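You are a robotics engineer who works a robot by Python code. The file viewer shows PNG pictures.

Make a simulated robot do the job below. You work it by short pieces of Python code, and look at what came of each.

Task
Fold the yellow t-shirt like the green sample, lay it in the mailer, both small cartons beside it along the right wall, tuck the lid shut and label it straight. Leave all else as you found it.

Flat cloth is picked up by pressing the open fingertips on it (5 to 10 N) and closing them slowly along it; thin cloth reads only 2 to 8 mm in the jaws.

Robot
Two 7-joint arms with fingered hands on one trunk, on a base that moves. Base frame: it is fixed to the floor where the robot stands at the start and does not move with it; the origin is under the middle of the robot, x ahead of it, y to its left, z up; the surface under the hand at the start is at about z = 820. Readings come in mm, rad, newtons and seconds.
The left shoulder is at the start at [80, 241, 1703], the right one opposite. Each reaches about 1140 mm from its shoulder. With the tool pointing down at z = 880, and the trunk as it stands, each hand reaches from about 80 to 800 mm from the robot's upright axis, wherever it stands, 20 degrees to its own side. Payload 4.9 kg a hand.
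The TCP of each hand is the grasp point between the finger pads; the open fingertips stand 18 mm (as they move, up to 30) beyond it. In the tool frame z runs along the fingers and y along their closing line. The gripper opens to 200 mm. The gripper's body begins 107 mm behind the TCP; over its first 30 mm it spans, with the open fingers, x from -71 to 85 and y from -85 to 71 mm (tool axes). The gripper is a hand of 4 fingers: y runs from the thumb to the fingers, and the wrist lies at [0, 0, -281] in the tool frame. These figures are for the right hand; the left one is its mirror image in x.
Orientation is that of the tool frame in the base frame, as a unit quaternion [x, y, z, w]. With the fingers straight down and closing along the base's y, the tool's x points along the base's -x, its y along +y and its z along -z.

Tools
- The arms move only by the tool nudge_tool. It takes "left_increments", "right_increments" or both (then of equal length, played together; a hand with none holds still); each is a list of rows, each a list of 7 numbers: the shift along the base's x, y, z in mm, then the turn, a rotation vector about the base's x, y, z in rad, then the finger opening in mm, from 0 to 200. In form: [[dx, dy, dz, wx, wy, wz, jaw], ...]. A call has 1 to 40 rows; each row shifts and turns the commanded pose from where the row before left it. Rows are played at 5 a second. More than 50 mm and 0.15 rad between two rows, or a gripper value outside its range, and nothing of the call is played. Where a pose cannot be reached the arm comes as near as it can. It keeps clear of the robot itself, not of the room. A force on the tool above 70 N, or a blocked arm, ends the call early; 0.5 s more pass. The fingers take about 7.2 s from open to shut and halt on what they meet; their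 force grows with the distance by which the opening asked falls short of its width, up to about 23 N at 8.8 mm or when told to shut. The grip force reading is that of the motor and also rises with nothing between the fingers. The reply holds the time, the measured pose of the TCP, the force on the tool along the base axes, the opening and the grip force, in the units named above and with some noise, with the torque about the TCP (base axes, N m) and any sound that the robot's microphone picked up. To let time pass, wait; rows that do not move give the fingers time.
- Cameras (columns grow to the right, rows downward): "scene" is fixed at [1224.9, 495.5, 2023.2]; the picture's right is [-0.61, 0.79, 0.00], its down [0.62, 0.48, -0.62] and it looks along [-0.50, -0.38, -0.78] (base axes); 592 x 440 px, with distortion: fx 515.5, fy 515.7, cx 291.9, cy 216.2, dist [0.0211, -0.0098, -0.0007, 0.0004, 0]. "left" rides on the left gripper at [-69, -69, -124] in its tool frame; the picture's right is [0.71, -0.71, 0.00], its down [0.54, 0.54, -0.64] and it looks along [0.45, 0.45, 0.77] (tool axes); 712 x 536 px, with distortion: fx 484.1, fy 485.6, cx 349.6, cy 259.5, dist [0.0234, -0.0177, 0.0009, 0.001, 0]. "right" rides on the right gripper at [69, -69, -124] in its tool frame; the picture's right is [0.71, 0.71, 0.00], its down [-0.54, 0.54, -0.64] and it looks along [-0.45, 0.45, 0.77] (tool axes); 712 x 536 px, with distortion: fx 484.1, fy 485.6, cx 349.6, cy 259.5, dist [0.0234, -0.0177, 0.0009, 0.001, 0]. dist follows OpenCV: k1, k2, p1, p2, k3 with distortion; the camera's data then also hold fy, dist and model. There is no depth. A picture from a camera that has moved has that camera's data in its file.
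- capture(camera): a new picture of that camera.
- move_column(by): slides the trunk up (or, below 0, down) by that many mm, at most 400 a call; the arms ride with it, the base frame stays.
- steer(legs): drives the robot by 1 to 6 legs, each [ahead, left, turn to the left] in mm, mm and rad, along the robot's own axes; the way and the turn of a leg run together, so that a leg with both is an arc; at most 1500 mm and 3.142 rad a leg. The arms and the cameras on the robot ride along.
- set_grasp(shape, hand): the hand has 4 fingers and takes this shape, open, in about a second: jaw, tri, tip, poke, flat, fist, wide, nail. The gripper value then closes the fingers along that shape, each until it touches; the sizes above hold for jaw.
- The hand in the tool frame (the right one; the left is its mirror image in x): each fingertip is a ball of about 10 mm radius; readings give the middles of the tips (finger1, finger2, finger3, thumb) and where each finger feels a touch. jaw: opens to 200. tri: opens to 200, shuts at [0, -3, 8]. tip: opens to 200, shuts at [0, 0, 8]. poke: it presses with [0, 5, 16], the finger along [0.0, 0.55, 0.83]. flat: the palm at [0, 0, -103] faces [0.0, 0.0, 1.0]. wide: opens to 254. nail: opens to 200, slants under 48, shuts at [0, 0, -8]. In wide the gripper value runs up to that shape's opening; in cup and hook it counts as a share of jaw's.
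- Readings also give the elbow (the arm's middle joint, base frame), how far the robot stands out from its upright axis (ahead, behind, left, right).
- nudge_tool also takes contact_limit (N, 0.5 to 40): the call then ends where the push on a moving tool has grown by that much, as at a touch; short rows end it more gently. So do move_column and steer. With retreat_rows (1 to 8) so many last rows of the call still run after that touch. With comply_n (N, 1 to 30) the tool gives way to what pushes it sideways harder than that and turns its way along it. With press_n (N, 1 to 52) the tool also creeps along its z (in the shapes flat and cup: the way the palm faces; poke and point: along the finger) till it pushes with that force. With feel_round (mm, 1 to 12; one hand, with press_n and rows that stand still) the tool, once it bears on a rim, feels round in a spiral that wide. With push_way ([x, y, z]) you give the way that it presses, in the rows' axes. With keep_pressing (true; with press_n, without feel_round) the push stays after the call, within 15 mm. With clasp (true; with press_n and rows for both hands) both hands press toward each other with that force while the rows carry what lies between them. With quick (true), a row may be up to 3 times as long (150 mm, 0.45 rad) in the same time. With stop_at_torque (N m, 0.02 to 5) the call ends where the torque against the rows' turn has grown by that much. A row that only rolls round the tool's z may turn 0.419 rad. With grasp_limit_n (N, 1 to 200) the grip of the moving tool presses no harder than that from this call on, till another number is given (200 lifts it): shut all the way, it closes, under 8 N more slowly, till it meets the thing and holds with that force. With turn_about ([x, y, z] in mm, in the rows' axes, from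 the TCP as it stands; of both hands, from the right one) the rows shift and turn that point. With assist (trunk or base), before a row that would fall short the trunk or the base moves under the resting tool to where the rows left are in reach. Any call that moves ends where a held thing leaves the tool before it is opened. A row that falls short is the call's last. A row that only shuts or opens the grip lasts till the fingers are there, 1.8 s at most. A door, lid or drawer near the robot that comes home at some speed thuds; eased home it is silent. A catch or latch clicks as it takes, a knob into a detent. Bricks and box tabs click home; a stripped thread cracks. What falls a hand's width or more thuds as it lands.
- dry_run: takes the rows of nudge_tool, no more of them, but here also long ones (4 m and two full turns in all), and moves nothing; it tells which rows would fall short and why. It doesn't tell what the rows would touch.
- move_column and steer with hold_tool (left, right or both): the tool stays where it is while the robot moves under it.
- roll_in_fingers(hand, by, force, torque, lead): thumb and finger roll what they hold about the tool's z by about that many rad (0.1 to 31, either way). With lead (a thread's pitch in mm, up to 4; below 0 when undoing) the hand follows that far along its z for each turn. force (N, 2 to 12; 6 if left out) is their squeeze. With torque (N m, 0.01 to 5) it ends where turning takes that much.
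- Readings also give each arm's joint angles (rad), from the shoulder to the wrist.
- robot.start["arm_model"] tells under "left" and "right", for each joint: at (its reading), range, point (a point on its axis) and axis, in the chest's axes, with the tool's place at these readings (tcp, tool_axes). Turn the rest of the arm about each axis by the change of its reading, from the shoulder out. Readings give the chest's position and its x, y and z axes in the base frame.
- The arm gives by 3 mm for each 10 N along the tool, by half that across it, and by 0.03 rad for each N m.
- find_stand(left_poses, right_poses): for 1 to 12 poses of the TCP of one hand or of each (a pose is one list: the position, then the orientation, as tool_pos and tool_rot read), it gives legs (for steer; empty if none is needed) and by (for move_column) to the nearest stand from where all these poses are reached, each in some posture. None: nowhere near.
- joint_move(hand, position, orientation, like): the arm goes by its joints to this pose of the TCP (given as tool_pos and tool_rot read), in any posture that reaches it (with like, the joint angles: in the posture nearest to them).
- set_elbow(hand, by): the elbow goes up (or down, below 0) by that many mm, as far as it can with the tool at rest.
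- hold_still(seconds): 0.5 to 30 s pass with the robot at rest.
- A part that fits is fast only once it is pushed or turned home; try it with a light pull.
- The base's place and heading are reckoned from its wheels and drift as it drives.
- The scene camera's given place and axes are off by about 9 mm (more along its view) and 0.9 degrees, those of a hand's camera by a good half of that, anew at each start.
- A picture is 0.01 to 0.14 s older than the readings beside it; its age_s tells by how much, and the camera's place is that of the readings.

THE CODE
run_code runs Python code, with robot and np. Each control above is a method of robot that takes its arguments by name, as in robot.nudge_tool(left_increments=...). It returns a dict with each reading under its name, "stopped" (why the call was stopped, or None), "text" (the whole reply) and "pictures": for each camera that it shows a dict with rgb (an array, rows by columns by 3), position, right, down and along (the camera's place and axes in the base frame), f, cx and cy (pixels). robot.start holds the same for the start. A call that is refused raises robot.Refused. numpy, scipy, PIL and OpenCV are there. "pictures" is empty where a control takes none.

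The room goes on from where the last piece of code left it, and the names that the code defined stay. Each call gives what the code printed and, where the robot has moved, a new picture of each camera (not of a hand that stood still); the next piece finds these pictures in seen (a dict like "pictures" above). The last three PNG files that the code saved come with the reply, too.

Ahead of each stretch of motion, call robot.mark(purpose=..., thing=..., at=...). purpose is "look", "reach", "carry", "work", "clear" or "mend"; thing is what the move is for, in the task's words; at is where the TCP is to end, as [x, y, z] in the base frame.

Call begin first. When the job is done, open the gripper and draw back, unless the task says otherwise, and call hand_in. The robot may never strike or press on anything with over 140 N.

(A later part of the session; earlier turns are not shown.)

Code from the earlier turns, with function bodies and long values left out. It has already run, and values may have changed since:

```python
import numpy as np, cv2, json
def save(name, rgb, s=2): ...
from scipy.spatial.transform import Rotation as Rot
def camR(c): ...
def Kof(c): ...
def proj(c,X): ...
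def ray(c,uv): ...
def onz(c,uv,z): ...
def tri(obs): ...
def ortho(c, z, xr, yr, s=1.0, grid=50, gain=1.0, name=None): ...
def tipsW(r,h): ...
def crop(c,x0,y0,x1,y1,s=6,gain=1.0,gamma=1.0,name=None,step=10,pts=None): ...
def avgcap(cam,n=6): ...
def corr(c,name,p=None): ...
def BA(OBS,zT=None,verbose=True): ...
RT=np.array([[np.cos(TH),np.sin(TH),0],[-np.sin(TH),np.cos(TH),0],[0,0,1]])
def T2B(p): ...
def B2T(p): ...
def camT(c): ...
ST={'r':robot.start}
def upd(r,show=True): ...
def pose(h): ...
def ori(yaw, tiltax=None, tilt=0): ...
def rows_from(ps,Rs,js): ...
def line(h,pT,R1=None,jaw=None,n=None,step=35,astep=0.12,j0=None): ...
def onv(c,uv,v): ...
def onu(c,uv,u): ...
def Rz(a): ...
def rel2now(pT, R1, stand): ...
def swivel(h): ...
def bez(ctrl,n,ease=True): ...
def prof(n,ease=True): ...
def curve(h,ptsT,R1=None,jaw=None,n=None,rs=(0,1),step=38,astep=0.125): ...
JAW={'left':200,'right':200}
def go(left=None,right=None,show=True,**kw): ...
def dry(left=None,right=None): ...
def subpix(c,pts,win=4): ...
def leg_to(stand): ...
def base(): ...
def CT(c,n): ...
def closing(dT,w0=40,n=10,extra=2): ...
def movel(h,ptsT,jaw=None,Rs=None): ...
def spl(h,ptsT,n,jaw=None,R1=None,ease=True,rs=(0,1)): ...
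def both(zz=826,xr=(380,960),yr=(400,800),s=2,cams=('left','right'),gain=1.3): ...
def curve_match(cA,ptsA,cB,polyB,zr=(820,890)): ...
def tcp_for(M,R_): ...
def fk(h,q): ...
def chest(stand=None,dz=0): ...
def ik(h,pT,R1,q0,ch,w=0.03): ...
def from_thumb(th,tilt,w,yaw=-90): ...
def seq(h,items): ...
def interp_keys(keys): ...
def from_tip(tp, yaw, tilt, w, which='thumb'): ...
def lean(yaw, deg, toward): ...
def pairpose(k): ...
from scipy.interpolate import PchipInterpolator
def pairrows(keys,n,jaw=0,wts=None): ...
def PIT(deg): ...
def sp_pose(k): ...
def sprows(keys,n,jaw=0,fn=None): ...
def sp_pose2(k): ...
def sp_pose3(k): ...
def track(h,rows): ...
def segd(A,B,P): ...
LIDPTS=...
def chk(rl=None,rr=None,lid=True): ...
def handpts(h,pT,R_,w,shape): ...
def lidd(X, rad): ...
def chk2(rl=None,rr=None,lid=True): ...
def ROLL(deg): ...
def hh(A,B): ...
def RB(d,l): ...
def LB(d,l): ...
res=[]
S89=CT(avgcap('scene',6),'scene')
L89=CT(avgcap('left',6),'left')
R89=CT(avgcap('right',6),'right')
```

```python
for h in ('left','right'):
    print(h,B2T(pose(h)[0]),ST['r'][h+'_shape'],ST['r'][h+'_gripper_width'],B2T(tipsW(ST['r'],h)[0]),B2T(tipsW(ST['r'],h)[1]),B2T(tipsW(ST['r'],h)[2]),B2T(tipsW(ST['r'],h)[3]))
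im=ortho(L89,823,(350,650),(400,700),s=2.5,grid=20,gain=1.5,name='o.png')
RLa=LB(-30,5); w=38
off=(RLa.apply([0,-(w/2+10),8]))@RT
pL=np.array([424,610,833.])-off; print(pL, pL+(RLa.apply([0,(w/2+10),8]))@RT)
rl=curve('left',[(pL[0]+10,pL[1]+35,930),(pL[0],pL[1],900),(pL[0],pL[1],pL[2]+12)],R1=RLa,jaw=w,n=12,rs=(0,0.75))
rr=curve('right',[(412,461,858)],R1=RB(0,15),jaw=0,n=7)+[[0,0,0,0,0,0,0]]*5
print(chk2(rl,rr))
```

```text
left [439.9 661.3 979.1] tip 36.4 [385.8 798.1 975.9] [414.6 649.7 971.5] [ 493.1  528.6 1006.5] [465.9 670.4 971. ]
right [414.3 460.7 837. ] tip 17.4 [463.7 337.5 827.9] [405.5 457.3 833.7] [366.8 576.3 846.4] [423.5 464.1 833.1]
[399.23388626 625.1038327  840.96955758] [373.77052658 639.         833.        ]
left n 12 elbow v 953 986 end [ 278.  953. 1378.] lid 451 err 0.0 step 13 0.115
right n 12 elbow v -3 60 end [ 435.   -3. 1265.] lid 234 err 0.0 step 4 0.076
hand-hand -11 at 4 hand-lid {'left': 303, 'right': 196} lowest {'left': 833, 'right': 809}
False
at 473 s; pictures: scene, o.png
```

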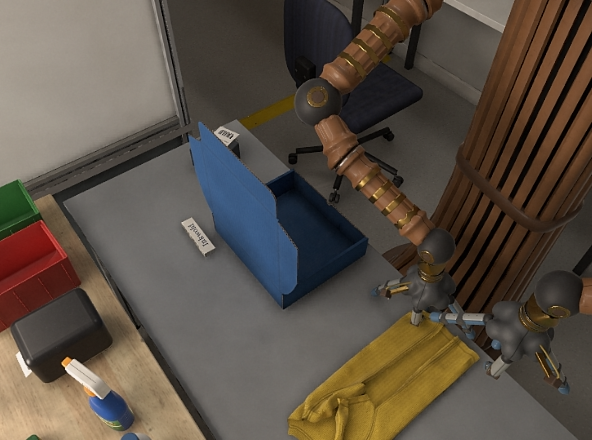

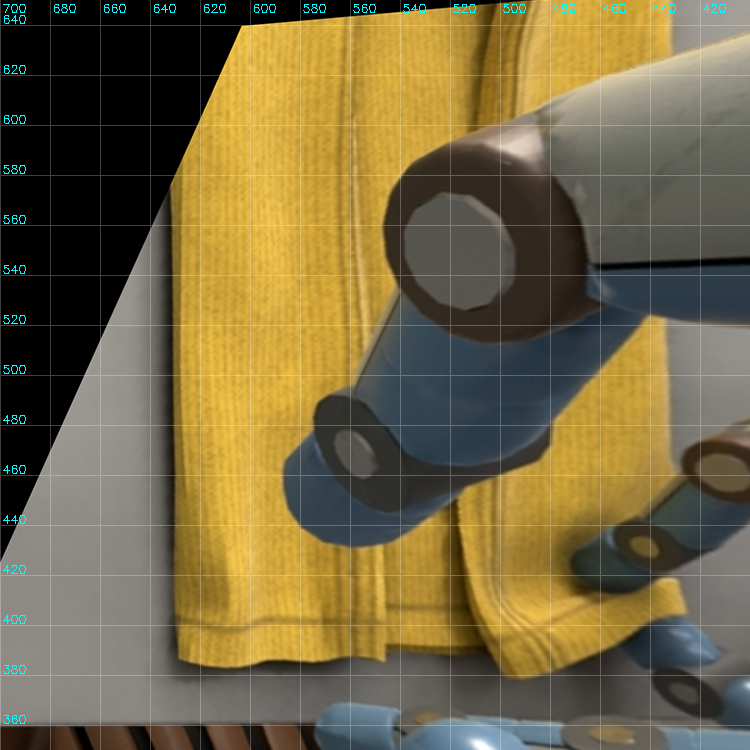

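```python
best=None
for rs in [(0.2,0.8),(0.25,0.9),(0.1,0.7),(0.3,0.85)]:
  for c1 in [(425,668,985),(420,665,950),(415,665,1000)]:
    rl=curve('left',[c1,(pL[0],pL[1]+22,925),(pL[0],pL[1],pL[2]+12)],R1=RLa,jaw=w,n=15,rs=rs)
    rr=curve('right',[(412,461,858)],R1=RB(0,15),jaw=0,n=6)+[[0,0,0,0,0,0,0]]*9
    print(rs,c1); print(chk2(rl,rr))
```

```text
(0.2, 0.8) (425, 668, 985)
left n 15 elbow v 953 987 end [ 278.  953. 1378.] lid 452 err 0.0 step 11 0.112
right n 15 elbow v -3 59 end [ 435.   -3. 1265.] lid 235 err 0.0 step 5 0.093
hand-hand -18 at 6 hand-lid {'left': 302, 'right': 196} lowest {'left': 833, 'right': 809}
False
(0.2, 0.8) (420, 665, 950)
left n 15 elbow v 953 986 end [ 278.  953. 1378.] lid 452 err 0.0 step 10 0.112
right n 15 elbow v -3 59 end [ 435.   -3. 1265.] lid 235 err 0.0 step 5 0.093
hand-hand -17 at 6 hand-lid {'left': 300, 'right': 196} lowest {'left': 833, 'right': 809}
False
(0.2, 0.8) (415, 665, 1000)
left n 15 elbow v 953 988 end [ 278.  953. 1378.] lid 452 err 0.0 step 11 0.112
right n 15 elbow v -3 59 end [ 435.   -3. 1265.] lid 235 err 0.0 step 5 0.093
hand-hand -15 at 6 hand-lid {'left': 301, 'right': 196} lowest {'left': 833, 'right': 809}
False
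(0.25, 0.9) (425, 668, 985)
left n 15 elbow v 953 987 end [ 278.  953. 1378.] lid 452 err 0.0 step 11 0.103
right n 15 elbow v -3 59 end [ 435.   -3. 1265.] lid 235 err 0.0 step 5 0.093
hand-hand -16 at 6 hand-lid {'left': 302, 'right': 196} lowest {'left': 833, 'right': 809}
False
(0.25, 0.9) (420, 665, 950)
left n 15 elbow v 953 986 end [ 278.  953. 1378.] lid 452 err 0.0 step 10 0.103
right n 15 elbow v -3 59 end [ 435.   -3. 1265.] lid 235 err 0.0 step 5 0.093
hand-hand -14 at 6 hand-lid {'left': 300, 'right': 196} lowest {'left': 833, 'right': 809}
False
(0.25, 0.9) (415, 665, 1000)
left n 15 elbow v 953 988 end [ 278.  953. 1378.] lid 452 err 0.0 step 11 0.103
right n 15 elbow v -3 59 end [ 435.   -3. 1265.] lid 235 err 0.0 step 5 0.093
hand-hand -17 at 6 hand-lid {'left': 301, 'right': 196} lowest {'left': 833, 'right': 809}
False
(0.1, 0.7) (425, 668, 985)
left n 15 elbow v 953 987 end [ 278.  953. 1378.] lid 452 err 0.0 step 11 0.112
right n 15 elbow v -3 59 end [ 435.   -3. 1265.] lid 235 err 0.0 step 5 0.093
hand-hand -12 at 5 hand-lid {'left': 302, 'right': 196} lowest {'left': 833, 'right': 809}
False
(0.1, 0.7) (420, 665, 950)
left n 15 elbow v 953 986 end [ 278.  953. 1378.] lid 452 err 0.0 step 10 0.112
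right n 15 elbow v -3 59 end [ 435.   -3. 1265.] lid 235 err 0.0 step 5 0.093
hand-hand -14 at 5 hand-lid {'left': 300, 'right': 196} lowest {'left': 833, 'right': 809}
False
(0.1, 0.7) (415, 665, 1000)
left n 15 elbow v 953 988 end [ 278.  953. 1378.] lid 452 err 0.0 step 11 0.112
right n 15 elbow v -3 59 end [ 435.   -3. 1265.] lid 235 err 0.0 step 5 0.093
hand-hand -6 at 5 hand-lid {'left': 301, 'right': 196} lowest {'left': 833, 'right': 809}
False
(0.3, 0.85) (425, 668, 985)
left n 15 elbow v 953 987 end [ 278.  953. 1378.] lid 452 err 0.0 step 11 0.122
right n 15 elbow v -3 59 end [ 435.   -3. 1265.] lid 235 err 0.0 step 5 0.093
hand-hand -12 at 6 hand-lid {'left': 302, 'right': 196} lowest {'left': 833, 'right': 809}
False
(0.3, 0.85) (420, 665, 950)
left n 15 elbow v 953 986 end [ 278.  953. 1378.] lid 452 err 0.0 step 10 0.122
right n 15 elbow v -3 59 end [ 435.   -3. 1265.] lid 235 err 0.0 step 5 0.093
hand-hand -10 at 6 hand-lid {'left': 300, 'right': 196} lowest {'left': 833, 'right': 809}
False
(0.3, 0.85) (415, 665, 1000)
left n 15 elbow v 953 988 end [ 278.  953. 1378.] lid 452 err 0.0 step 11 0.122
right n 15 elbow v -3 59 end [ 435.   -3. 1265.] lid 235 err 0.0 step 5 0.093
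hand-hand -13 at 6 hand-lid {'left': 301, 'right': 196} lowest {'left': 833, 'right': 809}
False
at 473 s; pictures: scene
```

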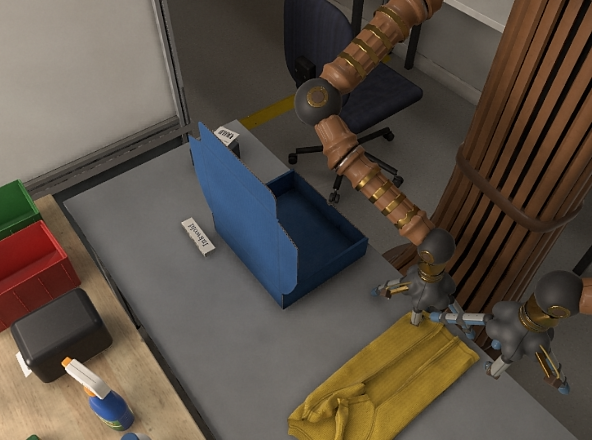

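```python
def hp(h,pT,R_,w,shape):
    X,r_=handpts(h,np.array(pT,float),R_,w,shape); return X,r_
# end state options
for zr,lr,dr in [(872,15,0),(868,13,0),(865,12,0),(872,15,-8),(865,12,-8),(860,10,-10),(850,8,-12),(840,6,-15),(840,6,-25),(850,8,-25)]:
    out=[]
    for dl in (-20,-25,-30,-35,-40):
        Rl=LB(dl,5); p0=np.array([424,610,833.])-(Rl.apply([0,-29,8]))@RT; p1=np.array([424,610,833.])-(Rl.apply([0,-10,8]))@RT
        B=hp('right',(412,463,zr),RB(dr,lr),0,'tip')
        g=min(hh(hp('left',p0+(p1-p0)*s+[0,0,z],Rl,max(38*(1-s),1),'tip'),B) for s,z in [(0,0),(0,20),(0,40),(0,70),(.5,0),(1,0)])
        out.append(round(g))
    print(zr,lr,dr,out,'right outer tip z',round(zr-133*np.sin(np.radians(lr))+4))
# turning in place at the top
for zr,lr,dr in [(837,6,22),(872,15,0),(850,8,-12),(840,6,-20)]:
    B=hp('right',(412,463,zr),RB(dr,lr),0,'tip')
    for P in [(440,661,979),(420,665,1000),(400,670,1010),(400,680,985),(380,675,1000)]:
        print(zr,lr,dr,P,[round(hh(hp('left',P,LB(d,6),36,'tip'),B)) for d in (22,10,0,-10,-20,-30)])
```

```text
872 15 0 [-2, 3, 8, 12, 11] right outer tip z 842
868 13 0 [-2, 4, 9, 11, 10] right outer tip z 842
865 12 0 [-1, 4, 10, 12, 11] right outer tip z 841
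872 15 -8 [2, 8, 7, 6, 5] right outer tip z 842
865 12 -8 [-1, 7, 6, 4, 2] right outer tip z 841
860 10 -10 [-3, 6, 5, 3, 1] right outer tip z 841
850 8 -12 [-10, 0, 3, 1, -2] right outer tip z 835
840 6 -15 [-15, -6, 1, 3, 2] right outer tip z 830
840 6 -25 [-16, -10, -3, 7, 8] right outer tip z 830
850 8 -25 [-14, -5, 0, 4, 2] right outer tip z 835
837 6 22 (440, 661, 979) [34, 10, -2, -3, 7, 25]
837 6 22 (420, 665, 1000) [33, 15, 9, 14, 27, 46]
837 6 22 (400, 670, 1010) [34, 21, 21, 30, 45, 66]
837 6 22 (400, 680, 985) [31, 17, 16, 26, 42, 64]
837 6 22 (380, 675, 1000) [28, 20, 24, 37, 56, 78]
872 15 0 (440, 661, 979) [50, 27, 15, 13, 21, 38]
872 15 0 (420, 665, 1000) [44, 24, 17, 21, 33, 52]
872 15 0 (400, 670, 1010) [42, 27, 25, 33, 48, 69]
872 15 0 (400, 680, 985) [47, 31, 30, 38, 53, 74]
872 15 0 (380, 675, 1000) [39, 29, 31, 43, 61, 83]
850 8 -12 (440, 661, 979) [42, 17, 2, -2, 6, 23]
850 8 -12 (420, 665, 1000) [37, 17, 8, 10, 22, 41]
850 8 -12 (400, 670, 1010) [35, 20, 17, 24, 39, 59]
850 8 -12 (400, 680, 985) [35, 19, 16, 23, 39, 60]
850 8 -12 (380, 675, 1000) [29, 18, 20, 32, 50, 72]
840 6 -20 (440, 661, 979) [41, 16, 1, -4, 4, 20]
840 6 -20 (420, 665, 1000) [37, 17, 9, 10, 22, 40]
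840 6 -20 (400, 670, 1010) [36, 21, 18, 24, 39, 58]
840 6 -20 (400, 680, 985) [34, 17, 14, 21, 36, 57]
840 6 -20 (380, 675, 1000) [28, 18, 20, 31, 49, 70]
at 473 s; pictures: none, as the robot has not moved
```

```python
def keyrows(h,keys,n,fn,jaw,wrot=2.5,ease=True):
    K=np.array(keys,float); dd=np.r_[0,np.cumsum(np.sqrt((np.diff(K[:,:3],axis=0)**2).sum(1)+((wrot*np.diff(K[:,3:],axis=0))**2).sum(1))+1e-3)]
    ks=PchipInterpolator(dd,K)(prof(n,ease)*dd[-1])[1:]
    js=jaw if np.ndim(jaw) else [jaw]*n
    return seq(h,[(k[:3],fn(*k[3:]),j) for k,j in zip(ks,js)])
RLa=LB(-35,5); w=38
pL=np.array([424,610,833.])-(RLa.apply([0,-29,8]))@RT; print(pL,pL+(RLa.apply([0,29,8]))@RT)
p0=B2T(pose('left')[0])
rl=keyrows('left',[(*p0,22,6),(410,667,994,0,5),(396,660,980,-28,5),(398,638,920,-35,5),(pL[0],pL[1],pL[2]+12,-35,5)],15,LB,w)
rr=curve('right',[(412,463,864)],R1=RB(0,12),jaw=0,n=7)+[[0,0,0,0,0,0,0]]*8
ok=chk2(rl,rr); print(ok)
```

```text
[400.64451456 627.20486709 840.96955758] [376.48918143 643.26743331 833.        ]
left n 15 elbow v 952 988 end [ 283.  952. 1381.] lid 451 err 0.0 step 23 0.158
right n 15 elbow v 14 62 end [ 443.   14. 1274.] lid 234 err 0.0 step 5 0.073
hand-hand 8 at 3 hand-lid {'left': 305, 'right': 198} lowest {'left': 833, 'right': 810}
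False
at 473 s; pictures: scene
```

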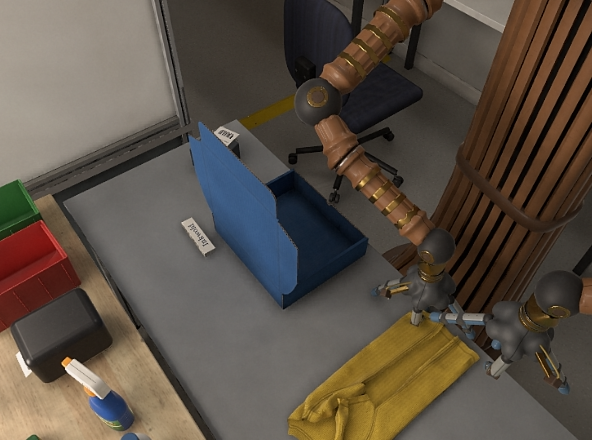

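```python
rl=keyrows('left',[(*p0,22,6),(412,664,1003,2,4),(396,657,988,-27,4),(398,638,920,-35,5),(pL[0],pL[1],pL[2]+12,-35,5)],17,LB,w)
rr=curve('right',[(412,463,864)],R1=RB(0,12),jaw=0,n=7)+[[0,0,0,0,0,0,0]]*10
ok=chk2(rl,rr); print(ok)
if ok:
    robot.mark(purpose='reach',thing='yellow t-shirt (left hem corner)',at=list(map(float,T2B(pL))))
    go(rl,rr)
    L90=CT(avgcap('left',4),'left'); ortho(L90,823,(340,480),(540,690),s=5,grid=10,gain=1.5,name='o.png')
    print([B2T(t) for t in tipsW(ST['r'],'left')])
```

```text
left n 17 elbow v 952 987 end [ 283.  952. 1381.] lid 451 err 0.0 step 21 0.141
right n 17 elbow v 14 62 end [ 443.   14. 1274.] lid 234 err 0.0 step 5 0.073
hand-hand 8 at 3 hand-lid {'left': 303, 'right': 198} lowest {'left': 833, 'right': 810}
False
at 473 s; pictures: scene
```

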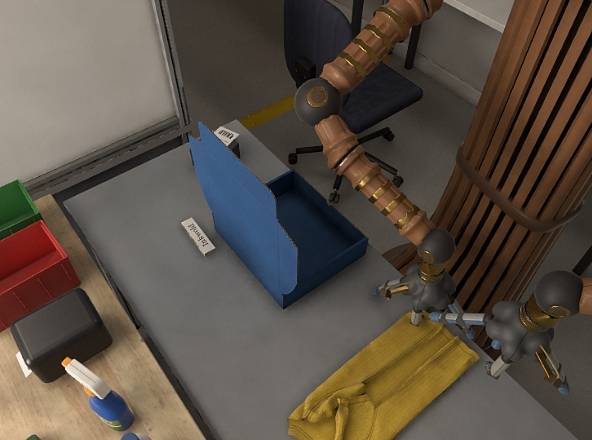

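```python
rl2=[[0,0,0,0,0,0,36]]*2+rl
rr2=rr+[[0,0,0,0,0,0,0]]*2
chk2(rl2,rr2)
robot.mark(purpose='reach',thing='yellow t-shirt (left hem corner)',at=list(map(float,T2B(pL))))
go(rl2,rr2)
L90=CT(avgcap('left',4),'left'); ortho(L90,823,(340,480),(540,690),s=5,grid=10,gain=1.5,name='o.png')
print([B2T(t) for t in tipsW(ST['r'],'left')])
```

```text
left n 19 elbow v 952 987 end [ 283.  952. 1381.] lid 451 err 0.0 step 21 0.141
right n 19 elbow v 14 62 end [ 443.   14. 1274.] lid 234 err 0.0 step 5 0.073
hand-hand 9 at 5 hand-lid {'left': 298, 'right': 198} lowest {'left': 833, 'right': 810}
t 477.3 stopped None
["left joints allow a turn about the tool's z of: [0.524, -5.934]", "right joints allow a turn about the tool's z of: [5.236, -2.269]", 'stops so far: 2']
left T [400.8 627.1 852.7] F [-2.1  0.8 -0.2] w 38.2 gf 0.0 elb [ 309.5  943.  1405. ]
right T [412.5 464.1 860.9] F [ 0.7  0.9 -2.3] w 14.3 gf 9.9 elb [ 441.     8.2 1269. ]
[array([484.7, 748. , 852.5]), array([376.7, 643.2, 845.1]), array([319.4, 508.9, 877.2]), array([424.2, 610.1, 845.4])]
at 477 s; pictures: scene, right, left, o.png
```

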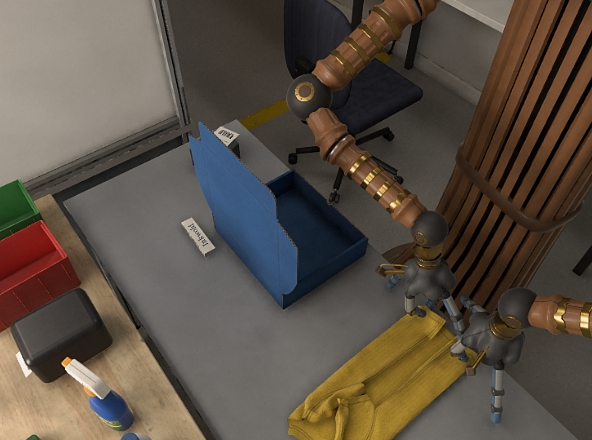

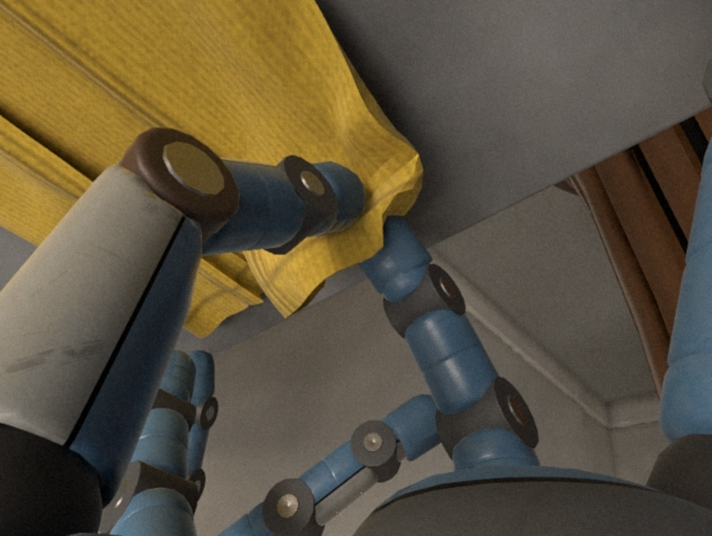

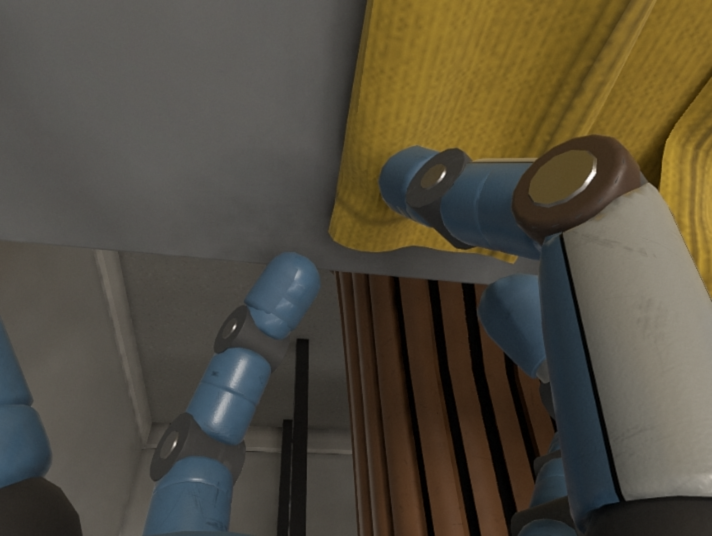

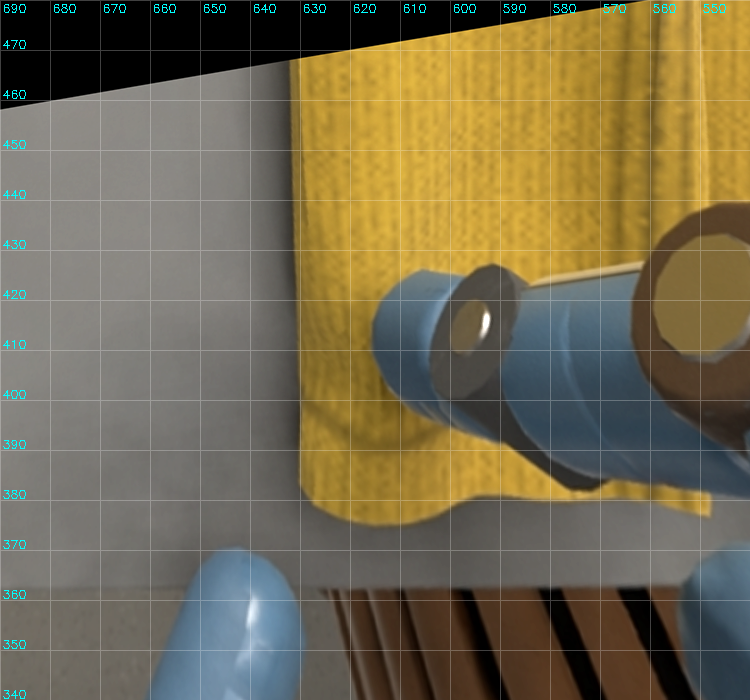

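```python
robot.mark(purpose='work',thing='yellow t-shirt (pinch left hem corner)',at=list(map(float,T2B((416,616,838)))))
rows=[[0,0,-6,0,0,0,38],[0,0,-3,0,0,0,38]]+[[0,0,0,0,0,0,38]]*7+closing((15.6,-10.9,0),38,10,3)
go(rows,None,press_n=8)
print([B2T(t) for t in tipsW(ST['r'],'left')])
```

```text
t 482.3 stopped None
["left joints allow a turn about the tool's z of: [0.524, -5.934]", 'stops so far: 2']
left T [416.9 617.5 837.6] F [-2.4  3.2  9.3] w 17.9 gf 22.7 elb [ 324.8  931.3 1388. ]
right T [412.4 464.1 860.9] F [ 0.7  1.  -2.3] w 14.3 gf 10.1 elb [ 441.     8.2 1269. ]
[array([485.4, 720.8, 827.3]), array([410. , 622.3, 835.9]), array([351.4, 521.7, 839.4]), array([425.7, 611.7, 833.4])]
at 482 s; pictures: scene, left
```

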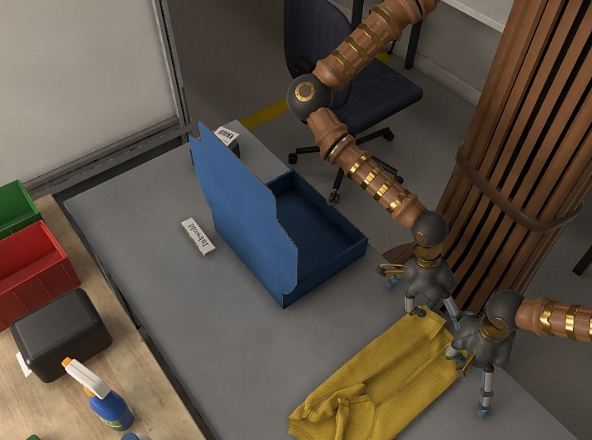

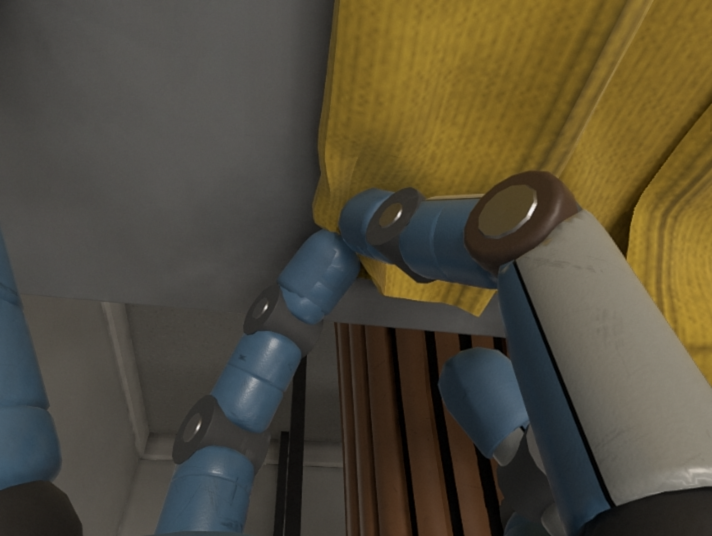

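```python
L91=CT(avgcap('left',8),'left'); R91=CT(avgcap('right',8),'right')
crop(L91,270,150,450,320,s=5,gain=1.8,name='a.png',step=20)
crop(R91,150,220,330,400,s=5,gain=2.0,name='b.png',step=20)
print(ST['r']['text'])
```

```text
t: 482.3
left_tool_pos: [553.0, 499.3, 837.6]
left_tool_rot: [-0.357, 0.934, -0.012, -0.031]
left_force: [-1.6, 3.7, 9.3]
left_mean force: [-2.29, 3.55, 10.04]
left_torque: [0.04, -0.52, -0.01]
left_gripper_width: 17.9
left_finger_force: 22.7
left_shape: tip
left_fingertips: [[-124.3, 1.5, 2.0], [-0.2, 8.4, 1.7], [115.9, 0.2, 5.9], [-0.5, -10.6, 4.2]]
left_touch: [[-124.4, 1.1, 10.1], -, -, -]
left_joint angles: [1.3, 1.389, -2.541, 2.128, 0.822, -0.894, -2.433]
left_elbow: [539.0, 826.0, 1388.0]
right_tool_pos: [511.8, 351.4, 860.9]
right_tool_rot: [-0.615, 0.78, 0.069, 0.088]
right_force: [0.9, 0.8, -2.3]
right_mean force: [0.85, 0.77, -2.27]
right_torque: [-0.11, 0.15, -0.01]
right_gripper_width: 14.3
right_finger_force: 10.1
right_shape: tip
right_fingertips: [[120.9, 0.1, 5.4], [-0.3, 8.9, 3.7], [-115.4, 0.2, 5.7], [-0.4, -11.6, 4.5]]
right_joint angles: [0.108, 1.061, -2.019, 1.784, 0.911, -1.079, -1.395]
right_elbow: [430.0, -98.0, 1269.0]
left joints allow a turn about the tool's z of: [0.524, -5.934]
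trunk travel left (down, up): [-521.0, 319.0]
robot x, y, heading: [94.5, 300.1, -0.388]
stands out: [550.0, 300.0, 740.0, 320.0]
chest position: [97.7, 303.8, 1502.7]
chest axes: [[0.927, -0.3751, -0.0029], [0.3751, 0.927, -0.0021], [0.0035, 0.0009, 1.0]]
stops so far: 2
at 487 s; pictures: a.png, b.png
```

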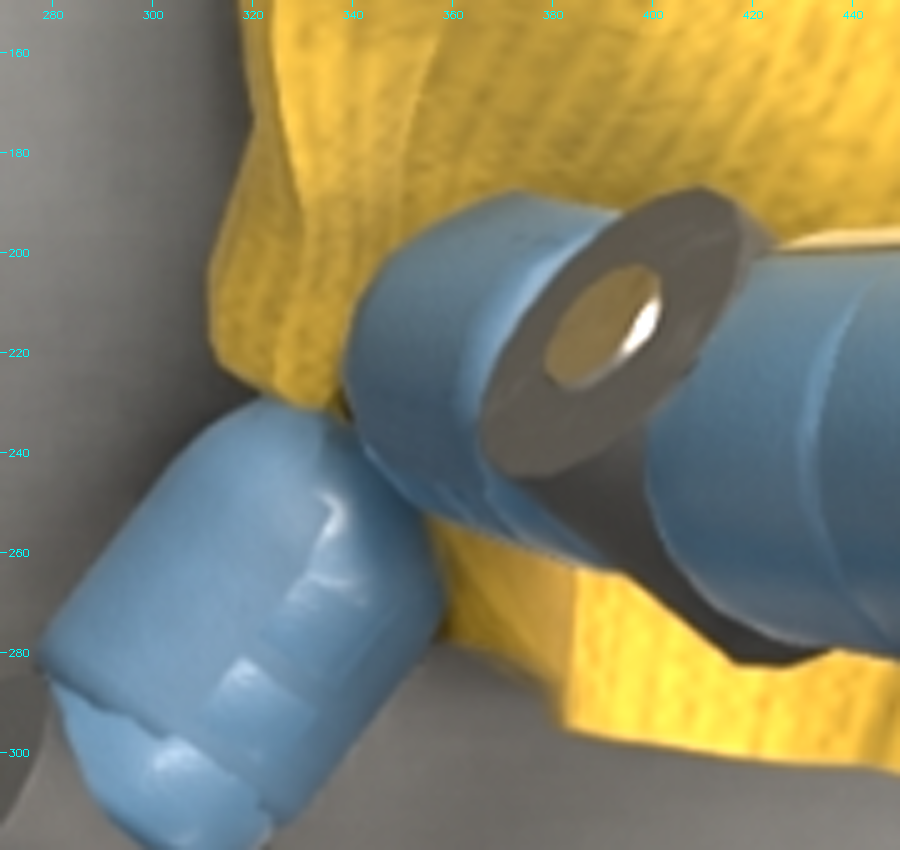

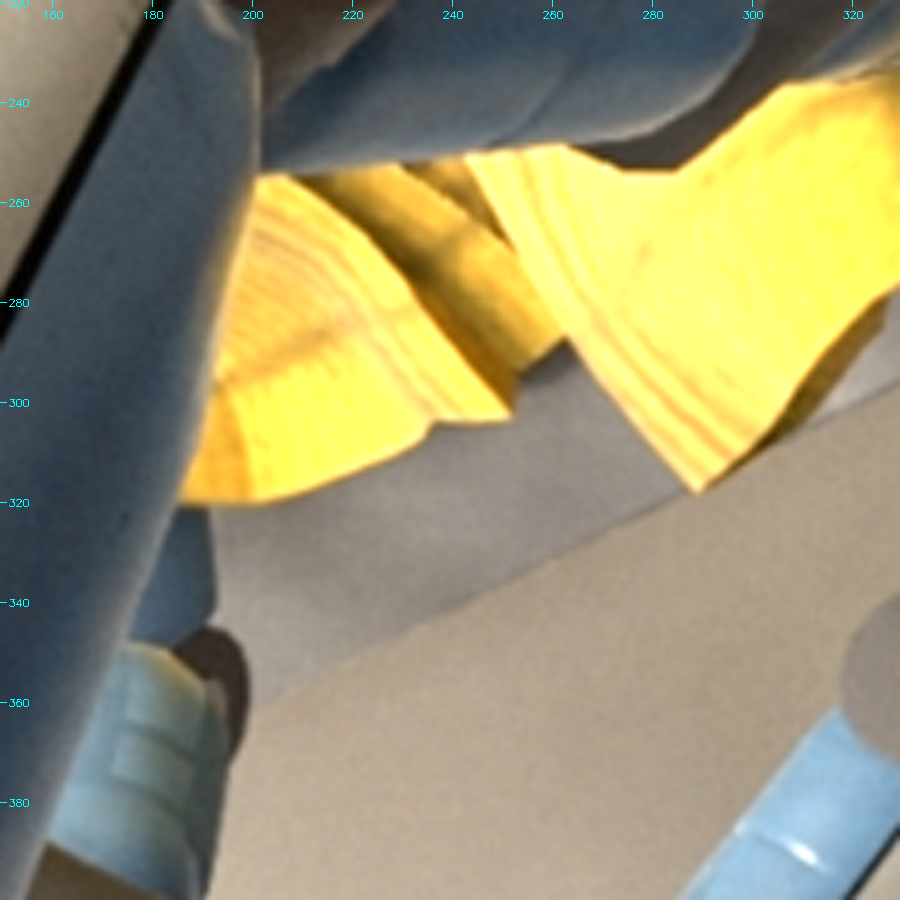

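```python
robot.mark(purpose='work',thing='yellow t-shirt (lift hem)',at=list(map(float,T2B((415,617,864)))))
rows=movel('left',[(416.5,617.5,842),(416,617.5,849),(415.5,617.5,857),(415,617.5,864)],jaw=0)
chk2(rows,None)
go(rows,None)
L92=CT(avgcap('left',6),'left')
crop(L92,250,130,470,340,s=4,gain=1.8,name='a.png',step=20)
```

```text
left n 4 elbow v 939 945 end [ 308.  945. 1391.] lid 433 err 0.0 step 8 0.0
hand-hand 12 at 3 hand-lid {'left': 363, 'right': 203} lowest {'left': 816, 'right': 817}
t 488.7 stopped None
["left joints allow a turn about the tool's z of: [0.524, -5.934]", 'stops so far: 2']
left T [414.4 615.3 861.6] F [-2.1  0.8 -0.3] w 17.7 gf 23.1 elb [ 328.   935.2 1410. ]
right T [412.5 464.1 860.9] F [ 0.6  1.  -2.2] w 14.3 gf 10.0 elb [ 441.     8.2 1269. ]
at 489 s; pictures: scene, left, a.png
```

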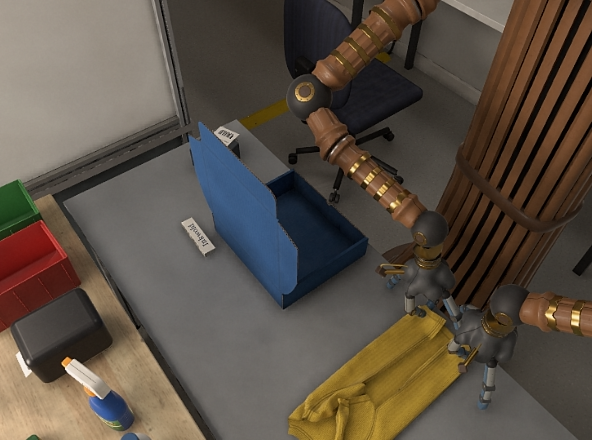

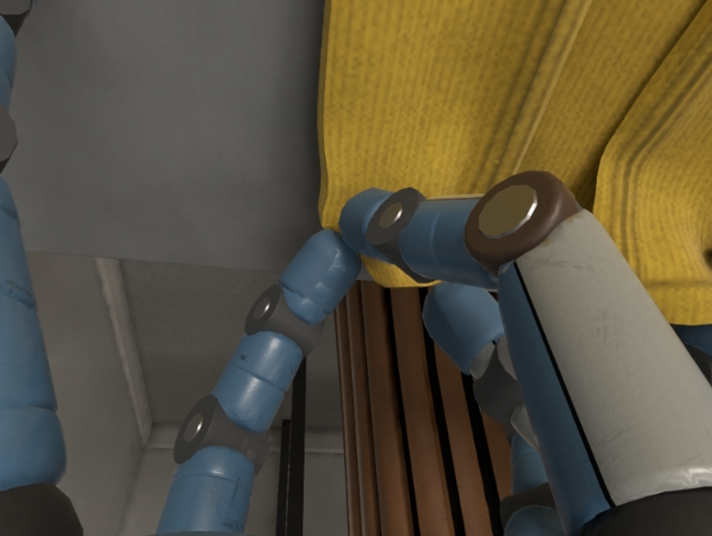

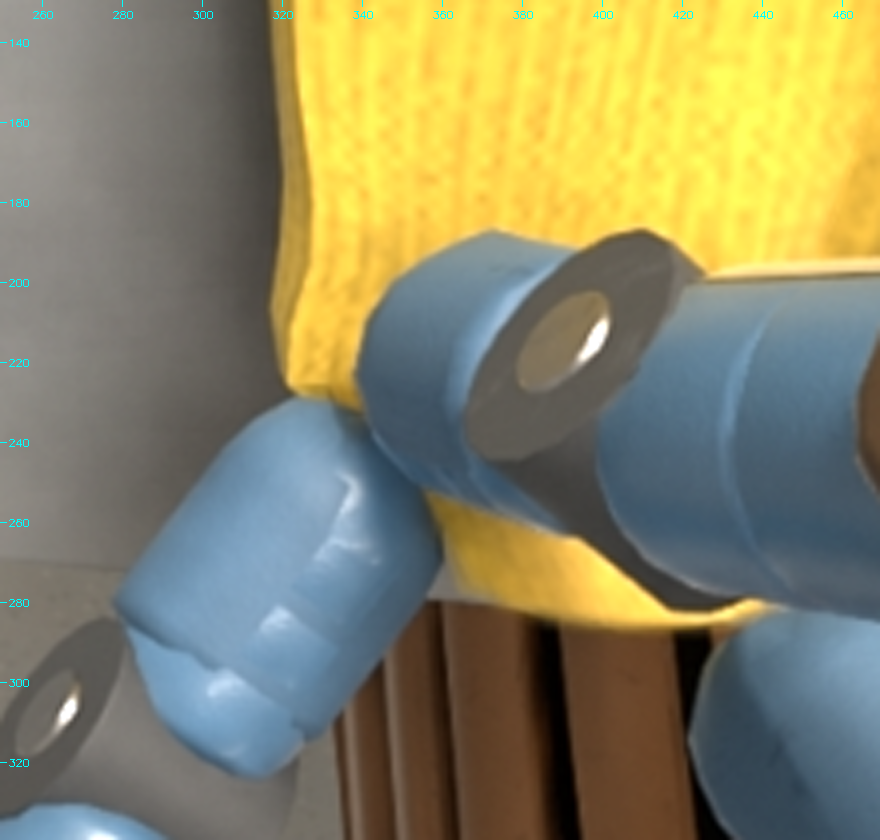

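```python
def hem_pose(k):
    cu,cv,cz,phi,s,pit=k
    d=np.array([np.cos(np.radians(phi)),np.sin(np.radians(phi)),0]); c=np.array([cu,cv,cz])
    Q=Rot.from_rotvec([0,0,np.radians(phi-90)])
    return (c+d*s/2,PIT(pit)*Q*LB(-35,5)),(c-d*s/2,PIT(pit)*Q*RB(0,12))
k0=(413.5,539.7,864,89.3,151.3,0)
for top in [(400,538,1050),(410,535,1055),(420,535,1060)]:
    rl,rr=sprows([k0,(408,538,930,90,155,0),(*top,90,156,0)],14,0,hem_pose)
    print(top,chk2(rl,rr))
```

```text
left n 14 elbow v 942 959 end [ 306.  956. 1569.] lid 433 err 4.6 step 15 0.014
right n 14 elbow v -4 12 end [ 482.   -4. 1359.] lid 232 err 0.0 step 15 0.023
hand-hand 9 at 0 hand-lid {'left': 362, 'right': 205} lowest {'left': 843, 'right': 829}
(400, 538, 1050) True
left n 14 elbow v 942 957 end [ 309.  954. 1570.] lid 433 err 0.6 step 15 0.014
right n 14 elbow v -8 12 end [ 482.   -8. 1364.] lid 232 err 0.0 step 15 0.023
hand-hand 9 at 0 hand-lid {'left': 362, 'right': 204} lowest {'left': 843, 'right': 829}
(410, 535, 1055) True
left n 14 elbow v 942 956 end [ 312.  952. 1575.] lid 433 err 0.0 step 16 0.014
right n 14 elbow v -10 12 end [ 484.  -10. 1369.] lid 232 err 0.0 step 16 0.023
hand-hand 9 at 0 hand-lid {'left': 356, 'right': 195} lowest {'left': 843, 'right': 829}
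(420, 535, 1060) True
at 493 s; pictures: scene
```

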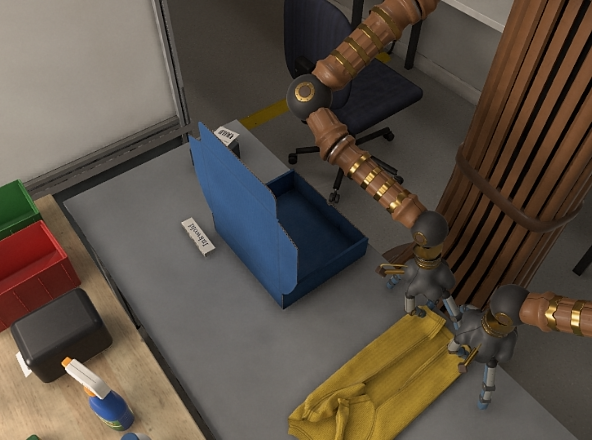

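```python
rl,rr=sprows([k0,(410,538,930,90,155,0),(412,537,1050,90,156,0)],15,0,hem_pose)
if chk2(rl,rr):
    robot.mark(purpose='work',thing='yellow t-shirt (fold hem over to the collar)',at=list(map(float,T2B((412,537,1050)))))
    go(rl,rr)
    S93=CT(avgcap('scene',6),'scene'); L93=CT(avgcap('left',4),'left'); R93=CT(avgcap('right',4),'right')
    crop(S93,280,220,560,440,s=4,gain=1.3,name='a.png',step=20)
    ortho(S93,828,(400,900),(380,720),s=2,grid=50,gain=1.3,name='o.png')
```

```text
left n 15 elbow v 942 956 end [ 308.  955. 1566.] lid 433 err 0.0 step 14 0.014
right n 15 elbow v -6 12 end [ 482.   -6. 1362.] lid 232 err 0.0 step 14 0.023
hand-hand 9 at 0 hand-lid {'left': 361, 'right': 203} lowest {'left': 842, 'right': 828}
t 499.7 stopped None
["left joints allow a turn about the tool's z of: [0.698, -5.934]", "right joints allow a turn about the tool's z of: [4.887, -1.92]", 'stops so far: 2']
left T [ 412.1  614.9 1050.5] F [-1.2  2.2  0.5] w 17.7 gf 23.2 elb [ 309.5  947.1 1580. ]
right T [ 412.   459.  1050.4] F [-0.4  0.9 -1.6] w 14.3 gf 10.6 elb [ 481.9   -7.5 1361. ]
at 501 s; pictures: scene, right, left, a.png, o.png
```

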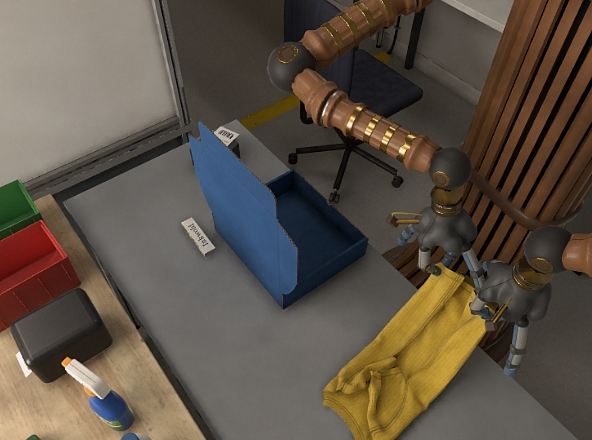

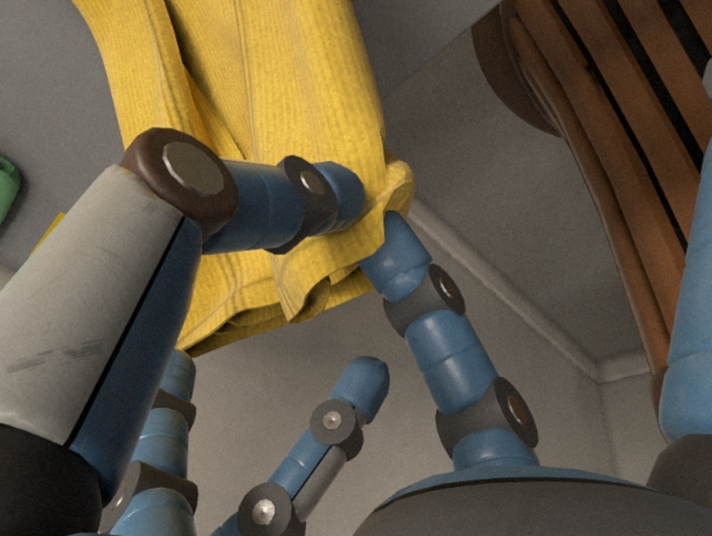

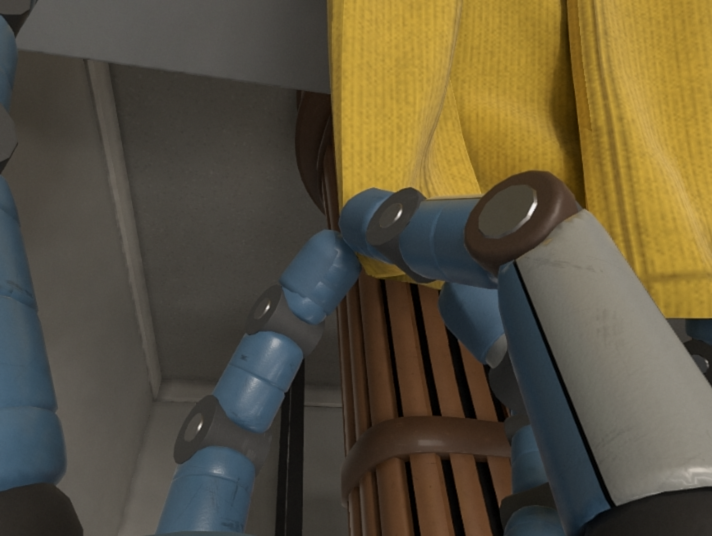

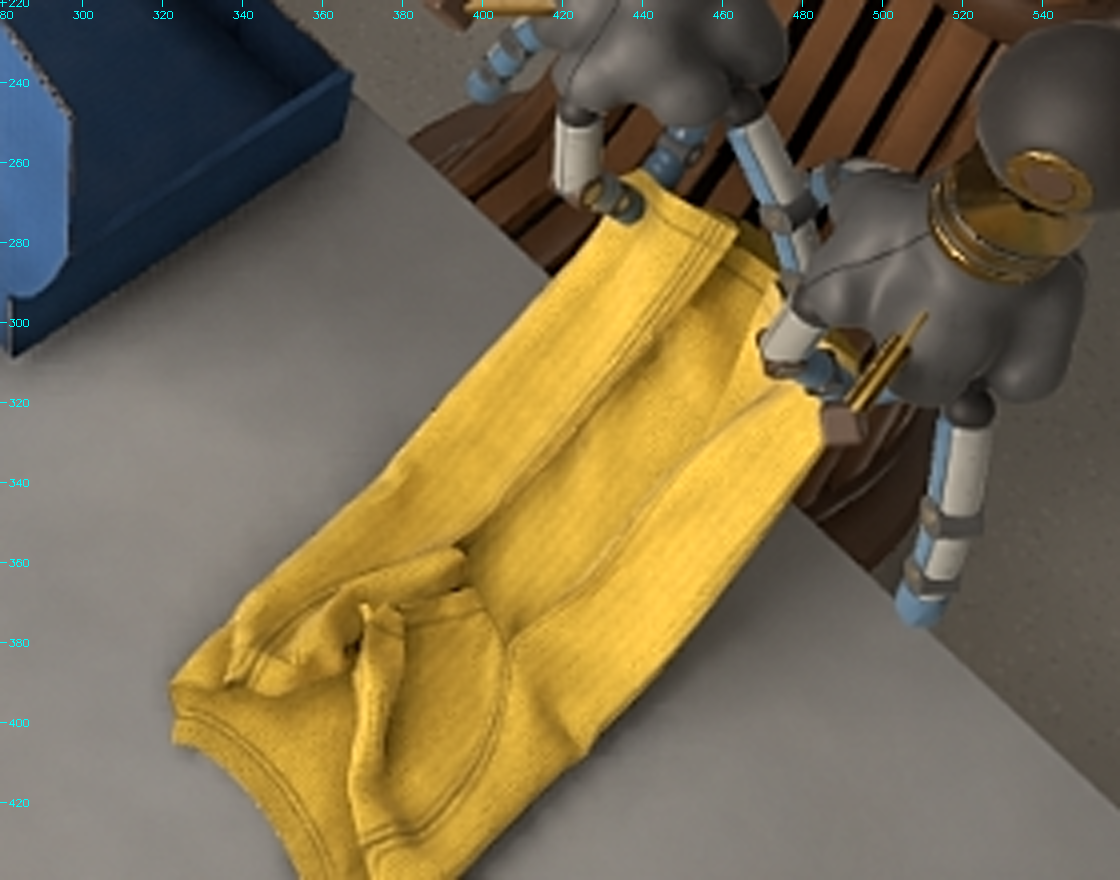

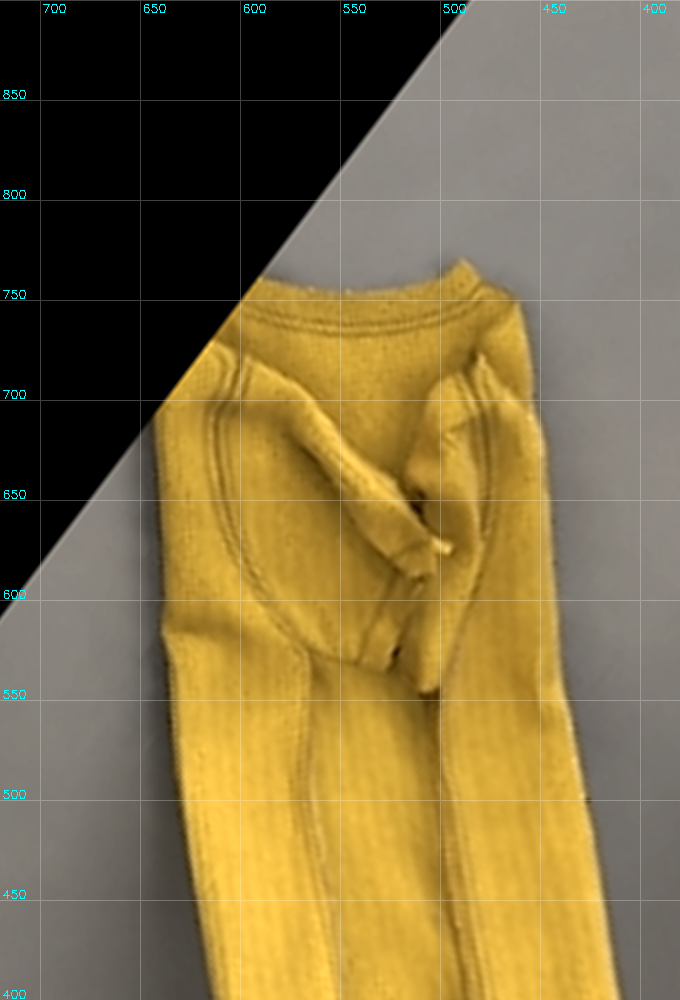

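```python
def hem_pose2(k):
    cu,cv,cz,phi,s,pit,lr=k
    d=np.array([np.cos(np.radians(phi)),np.sin(np.radians(phi)),0]); c=np.array([cu,cv,cz])
    Q=Rot.from_rotvec([0,0,np.radians(phi-90)])
    return (c+d*s/2,PIT(pit)*Q*LB(-35,5)),(c-d*s/2,PIT(pit)*Q*RB(0,lr))
for pit,lr in [(0,12),(5,12),(8,12),(0,9)]:
    keys=[(412,537,1050,90,156,0,12),(470,542,1048,90,156,0,12),(555,549,1015,90,156,pit*.3,12),(645,554,950,90,156,pit*.7,lr),(708,556,898,90,156,pit,lr),(730,556,873,90,156,pit,lr)]
    rl,rr=sprows(keys,22,0,hem_pose2)
    print(pit,lr,chk2(rl,rr))
print(np.round(np.array(LIDPTS)))
```

```text
left n 22 elbow v 821 948 end [ 482.  821. 1438.] lid 349 err 24.8 step 19 0.007
right n 22 elbow v -7 149 end [ 459.  149. 1307.] lid 74 err 0.0 step 19 0.007
left hand would fall short: row 20, 21, 22 (row 20: joint 7 at its end (1 is at the shoulder); short by 20.0 mm and 0.017 rad; another posture of the arm reaches the last pose; with assist the robot looks for a place from which the rows are in reach)
left fingertips at the last pose, as now bent (base frame): [[948.0, 516.0, 857.0], [855.0, 446.0, 871.0], [773.0, 365.0, 877.0], [868.0, 432.0, 869.0]]
right fingertips at the last pose, as now bent (base frame): [[795.0, 175.0, 842.0], [815.0, 292.0, 869.0], [851.0, 400.0, 891.0], [835.0, 287.0, 868.0]]
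hand-hand 12 at 1 hand-lid {'left': 243, 'right': 69} lowest {'left': 845, 'right': 831}
0 12 False
left n 22 elbow v 822 948 end [ 483.  822. 1452.] lid 359 err 9.2 step 19 0.008
right n 22 elbow v -7 124 end [ 463.  124. 1306.] lid 78 err 0.0 step 19 0.008
left hand would fall short: row 22 (row 22: joint 7 at its end (1 is at the shoulder); short by 4.0 mm and 0.0 rad; another posture of the arm reaches the last pose; with assist the robot looks for a place from which the rows are in reach)
left fingertips at the last pose, as now bent (base frame): [[949.0, 516.0, 863.0], [855.0, 446.0, 870.0], [773.0, 365.0, 871.0], [868.0, 432.0, 869.0]]
right fingertips at the last pose, as now bent (base frame): [[798.0, 175.0, 842.0], [815.0, 292.0, 868.0], [850.0, 401.0, 891.0], [835.0, 287.0, 869.0]]
hand-hand 12 at 5 hand-lid {'left': 244, 'right': 68} lowest {'left': 851, 'right': 831}
5 12 False
left n 22 elbow v 837 948 end [ 469.  837. 1440.] lid 359 err 0.2 step 19 0.012
right n 22 elbow v -8 113 end [ 465.  113. 1307.] lid 82 err 0.0 step 19 0.012
hand-hand 12 at 4 hand-lid {'left': 244, 'right': 68} lowest {'left': 852, 'right': 831}
8 12 True
left n 22 elbow v 821 948 end [ 482.  821. 1438.] lid 349 err 24.8 step 19 0.007
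right n 22 elbow v -7 166 end [ 458.  166. 1311.] lid 87 err 0.0 step 19 0.013
left hand would fall short: row 20, 21, 22 (row 20: joint 7 at its end (1 is at the shoulder); short by 20.0 mm and 0.017 rad; another posture of the arm reaches the last pose; with assist the robot looks for a place from which the rows are in reach)
left fingertips at the last pose, as now bent (base frame): [[948.0, 516.0, 857.0], [855.0, 446.0, 871.0], [773.0, 365.0, 877.0], [868.0, 432.0, 869.0]]
right fingertips at the last pose, as now bent (base frame): [[795.0, 174.0, 848.0], [815.0, 292.0, 869.0], [852.0, 401.0, 885.0], [835.0, 287.0, 868.0]]
hand-hand 10 at 14 hand-lid {'left': 243, 'right': 66} lowest {'left': 845, 'right': 837}
0 9 False
[[ 690. -100. 1000.]
 [ 690. -100. 1130.]
 [ 690. -100. 1255.]
 [ 690.  -55. 1000.]
 [ 690.  -55. 1130.]
 [ 690.  -55. 1255.]
 [ 690.  -10. 1000.]
 [ 690.  -10. 1130.]
 [ 690.  -10. 1255.]
 [ 690.   35. 1000.]
 [ 690.   35. 1130.]
 [ 690.   35. 1255.]
 [ 690.   80. 1000.]
 [ 690.   80. 1130.]
 [ 690.   80. 1255.]
 [ 690.  125. 1000.]
 [ 690.  125. 1130.]
 [ 690.  125. 1255.]
 [ 690.  170. 1000.]
 [ 690.  170. 1130.]
 [ 690.  170. 1255.]
 [ 690.  215. 1000.]
 [ 690.  215. 1130.]
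 [ 690.  215. 1255.]
 [ 690.  288.  980.]
 [ 690.  288. 1070.]
 [ 690.  288. 1160.]
 [ 690.  250.  980.]
 [ 690.  250. 1070.]
 [ 690.  250. 1160.]
 [ 690. -135.  980.]
 [ 690. -135. 1070.]
 [ 690. -135. 1160.]
 [ 690. -172.  980.]
 [ 690. -172. 1070.]
 [ 690. -172. 1160.]]
at 506 s; pictures: scene
```

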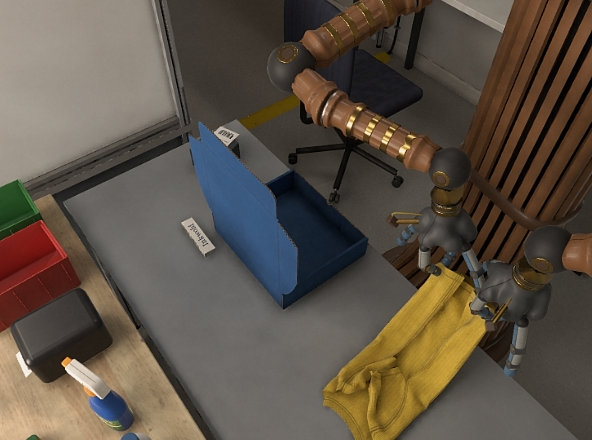

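```python
pit=9;lr=12
keys=[(412,537,1050,90,156,0,12),(470,542,1048,90,156,0,12),(555,549,1015,90,156,pit*.3,12),(645,554,950,90,156,pit*.7,lr),(705,556,900,90,156,pit,lr),(726,556,876,90,156,pit,lr)]
rl,rr=sprows(keys,24,0,hem_pose2)
if chk2(rl,rr):
    robot.mark(purpose='work',thing='yellow t-shirt (fold hem over to the collar)',at=list(map(float,T2B((726,556,876)))))
    go(rl,rr)
    S94=CT(avgcap('scene',6),'scene'); L94=CT(avgcap('left',4),'left'); R94=CT(avgcap('right',4),'right')
    crop(S94,240,240,520,440,s=4,gain=1.3,name='a.png',step=20)
```

```text
left n 24 elbow v 855 948 end [ 448.  855. 1420.] lid 359 err 0.0 step 17 0.013
right n 24 elbow v -7 105 end [ 466.  105. 1308.] lid 86 err 0.0 step 17 0.013
hand-hand 12 at 17 hand-lid {'left': 244, 'right': 68} lowest {'left': 855, 'right': 834}
t 512.3 stopped None
["left joints allow a turn about the tool's z of: [0.0, -6.283]", "right joints allow a turn about the tool's z of: [5.411, -0.873]", 'stops so far: 2']
left T [725.7 634.3 875. ] F [-1.2  0.5 -1.2] w 17.7 gf 23.0 elb [ 444.7  854.9 1426. ]
right T [726.  478.8 874.8] F [-0.8 -0.1 -2.1] w 14.3 gf 10.6 elb [ 466.6   95.9 1308. ]
at 514 s; pictures: scene, right, left, a.png
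```

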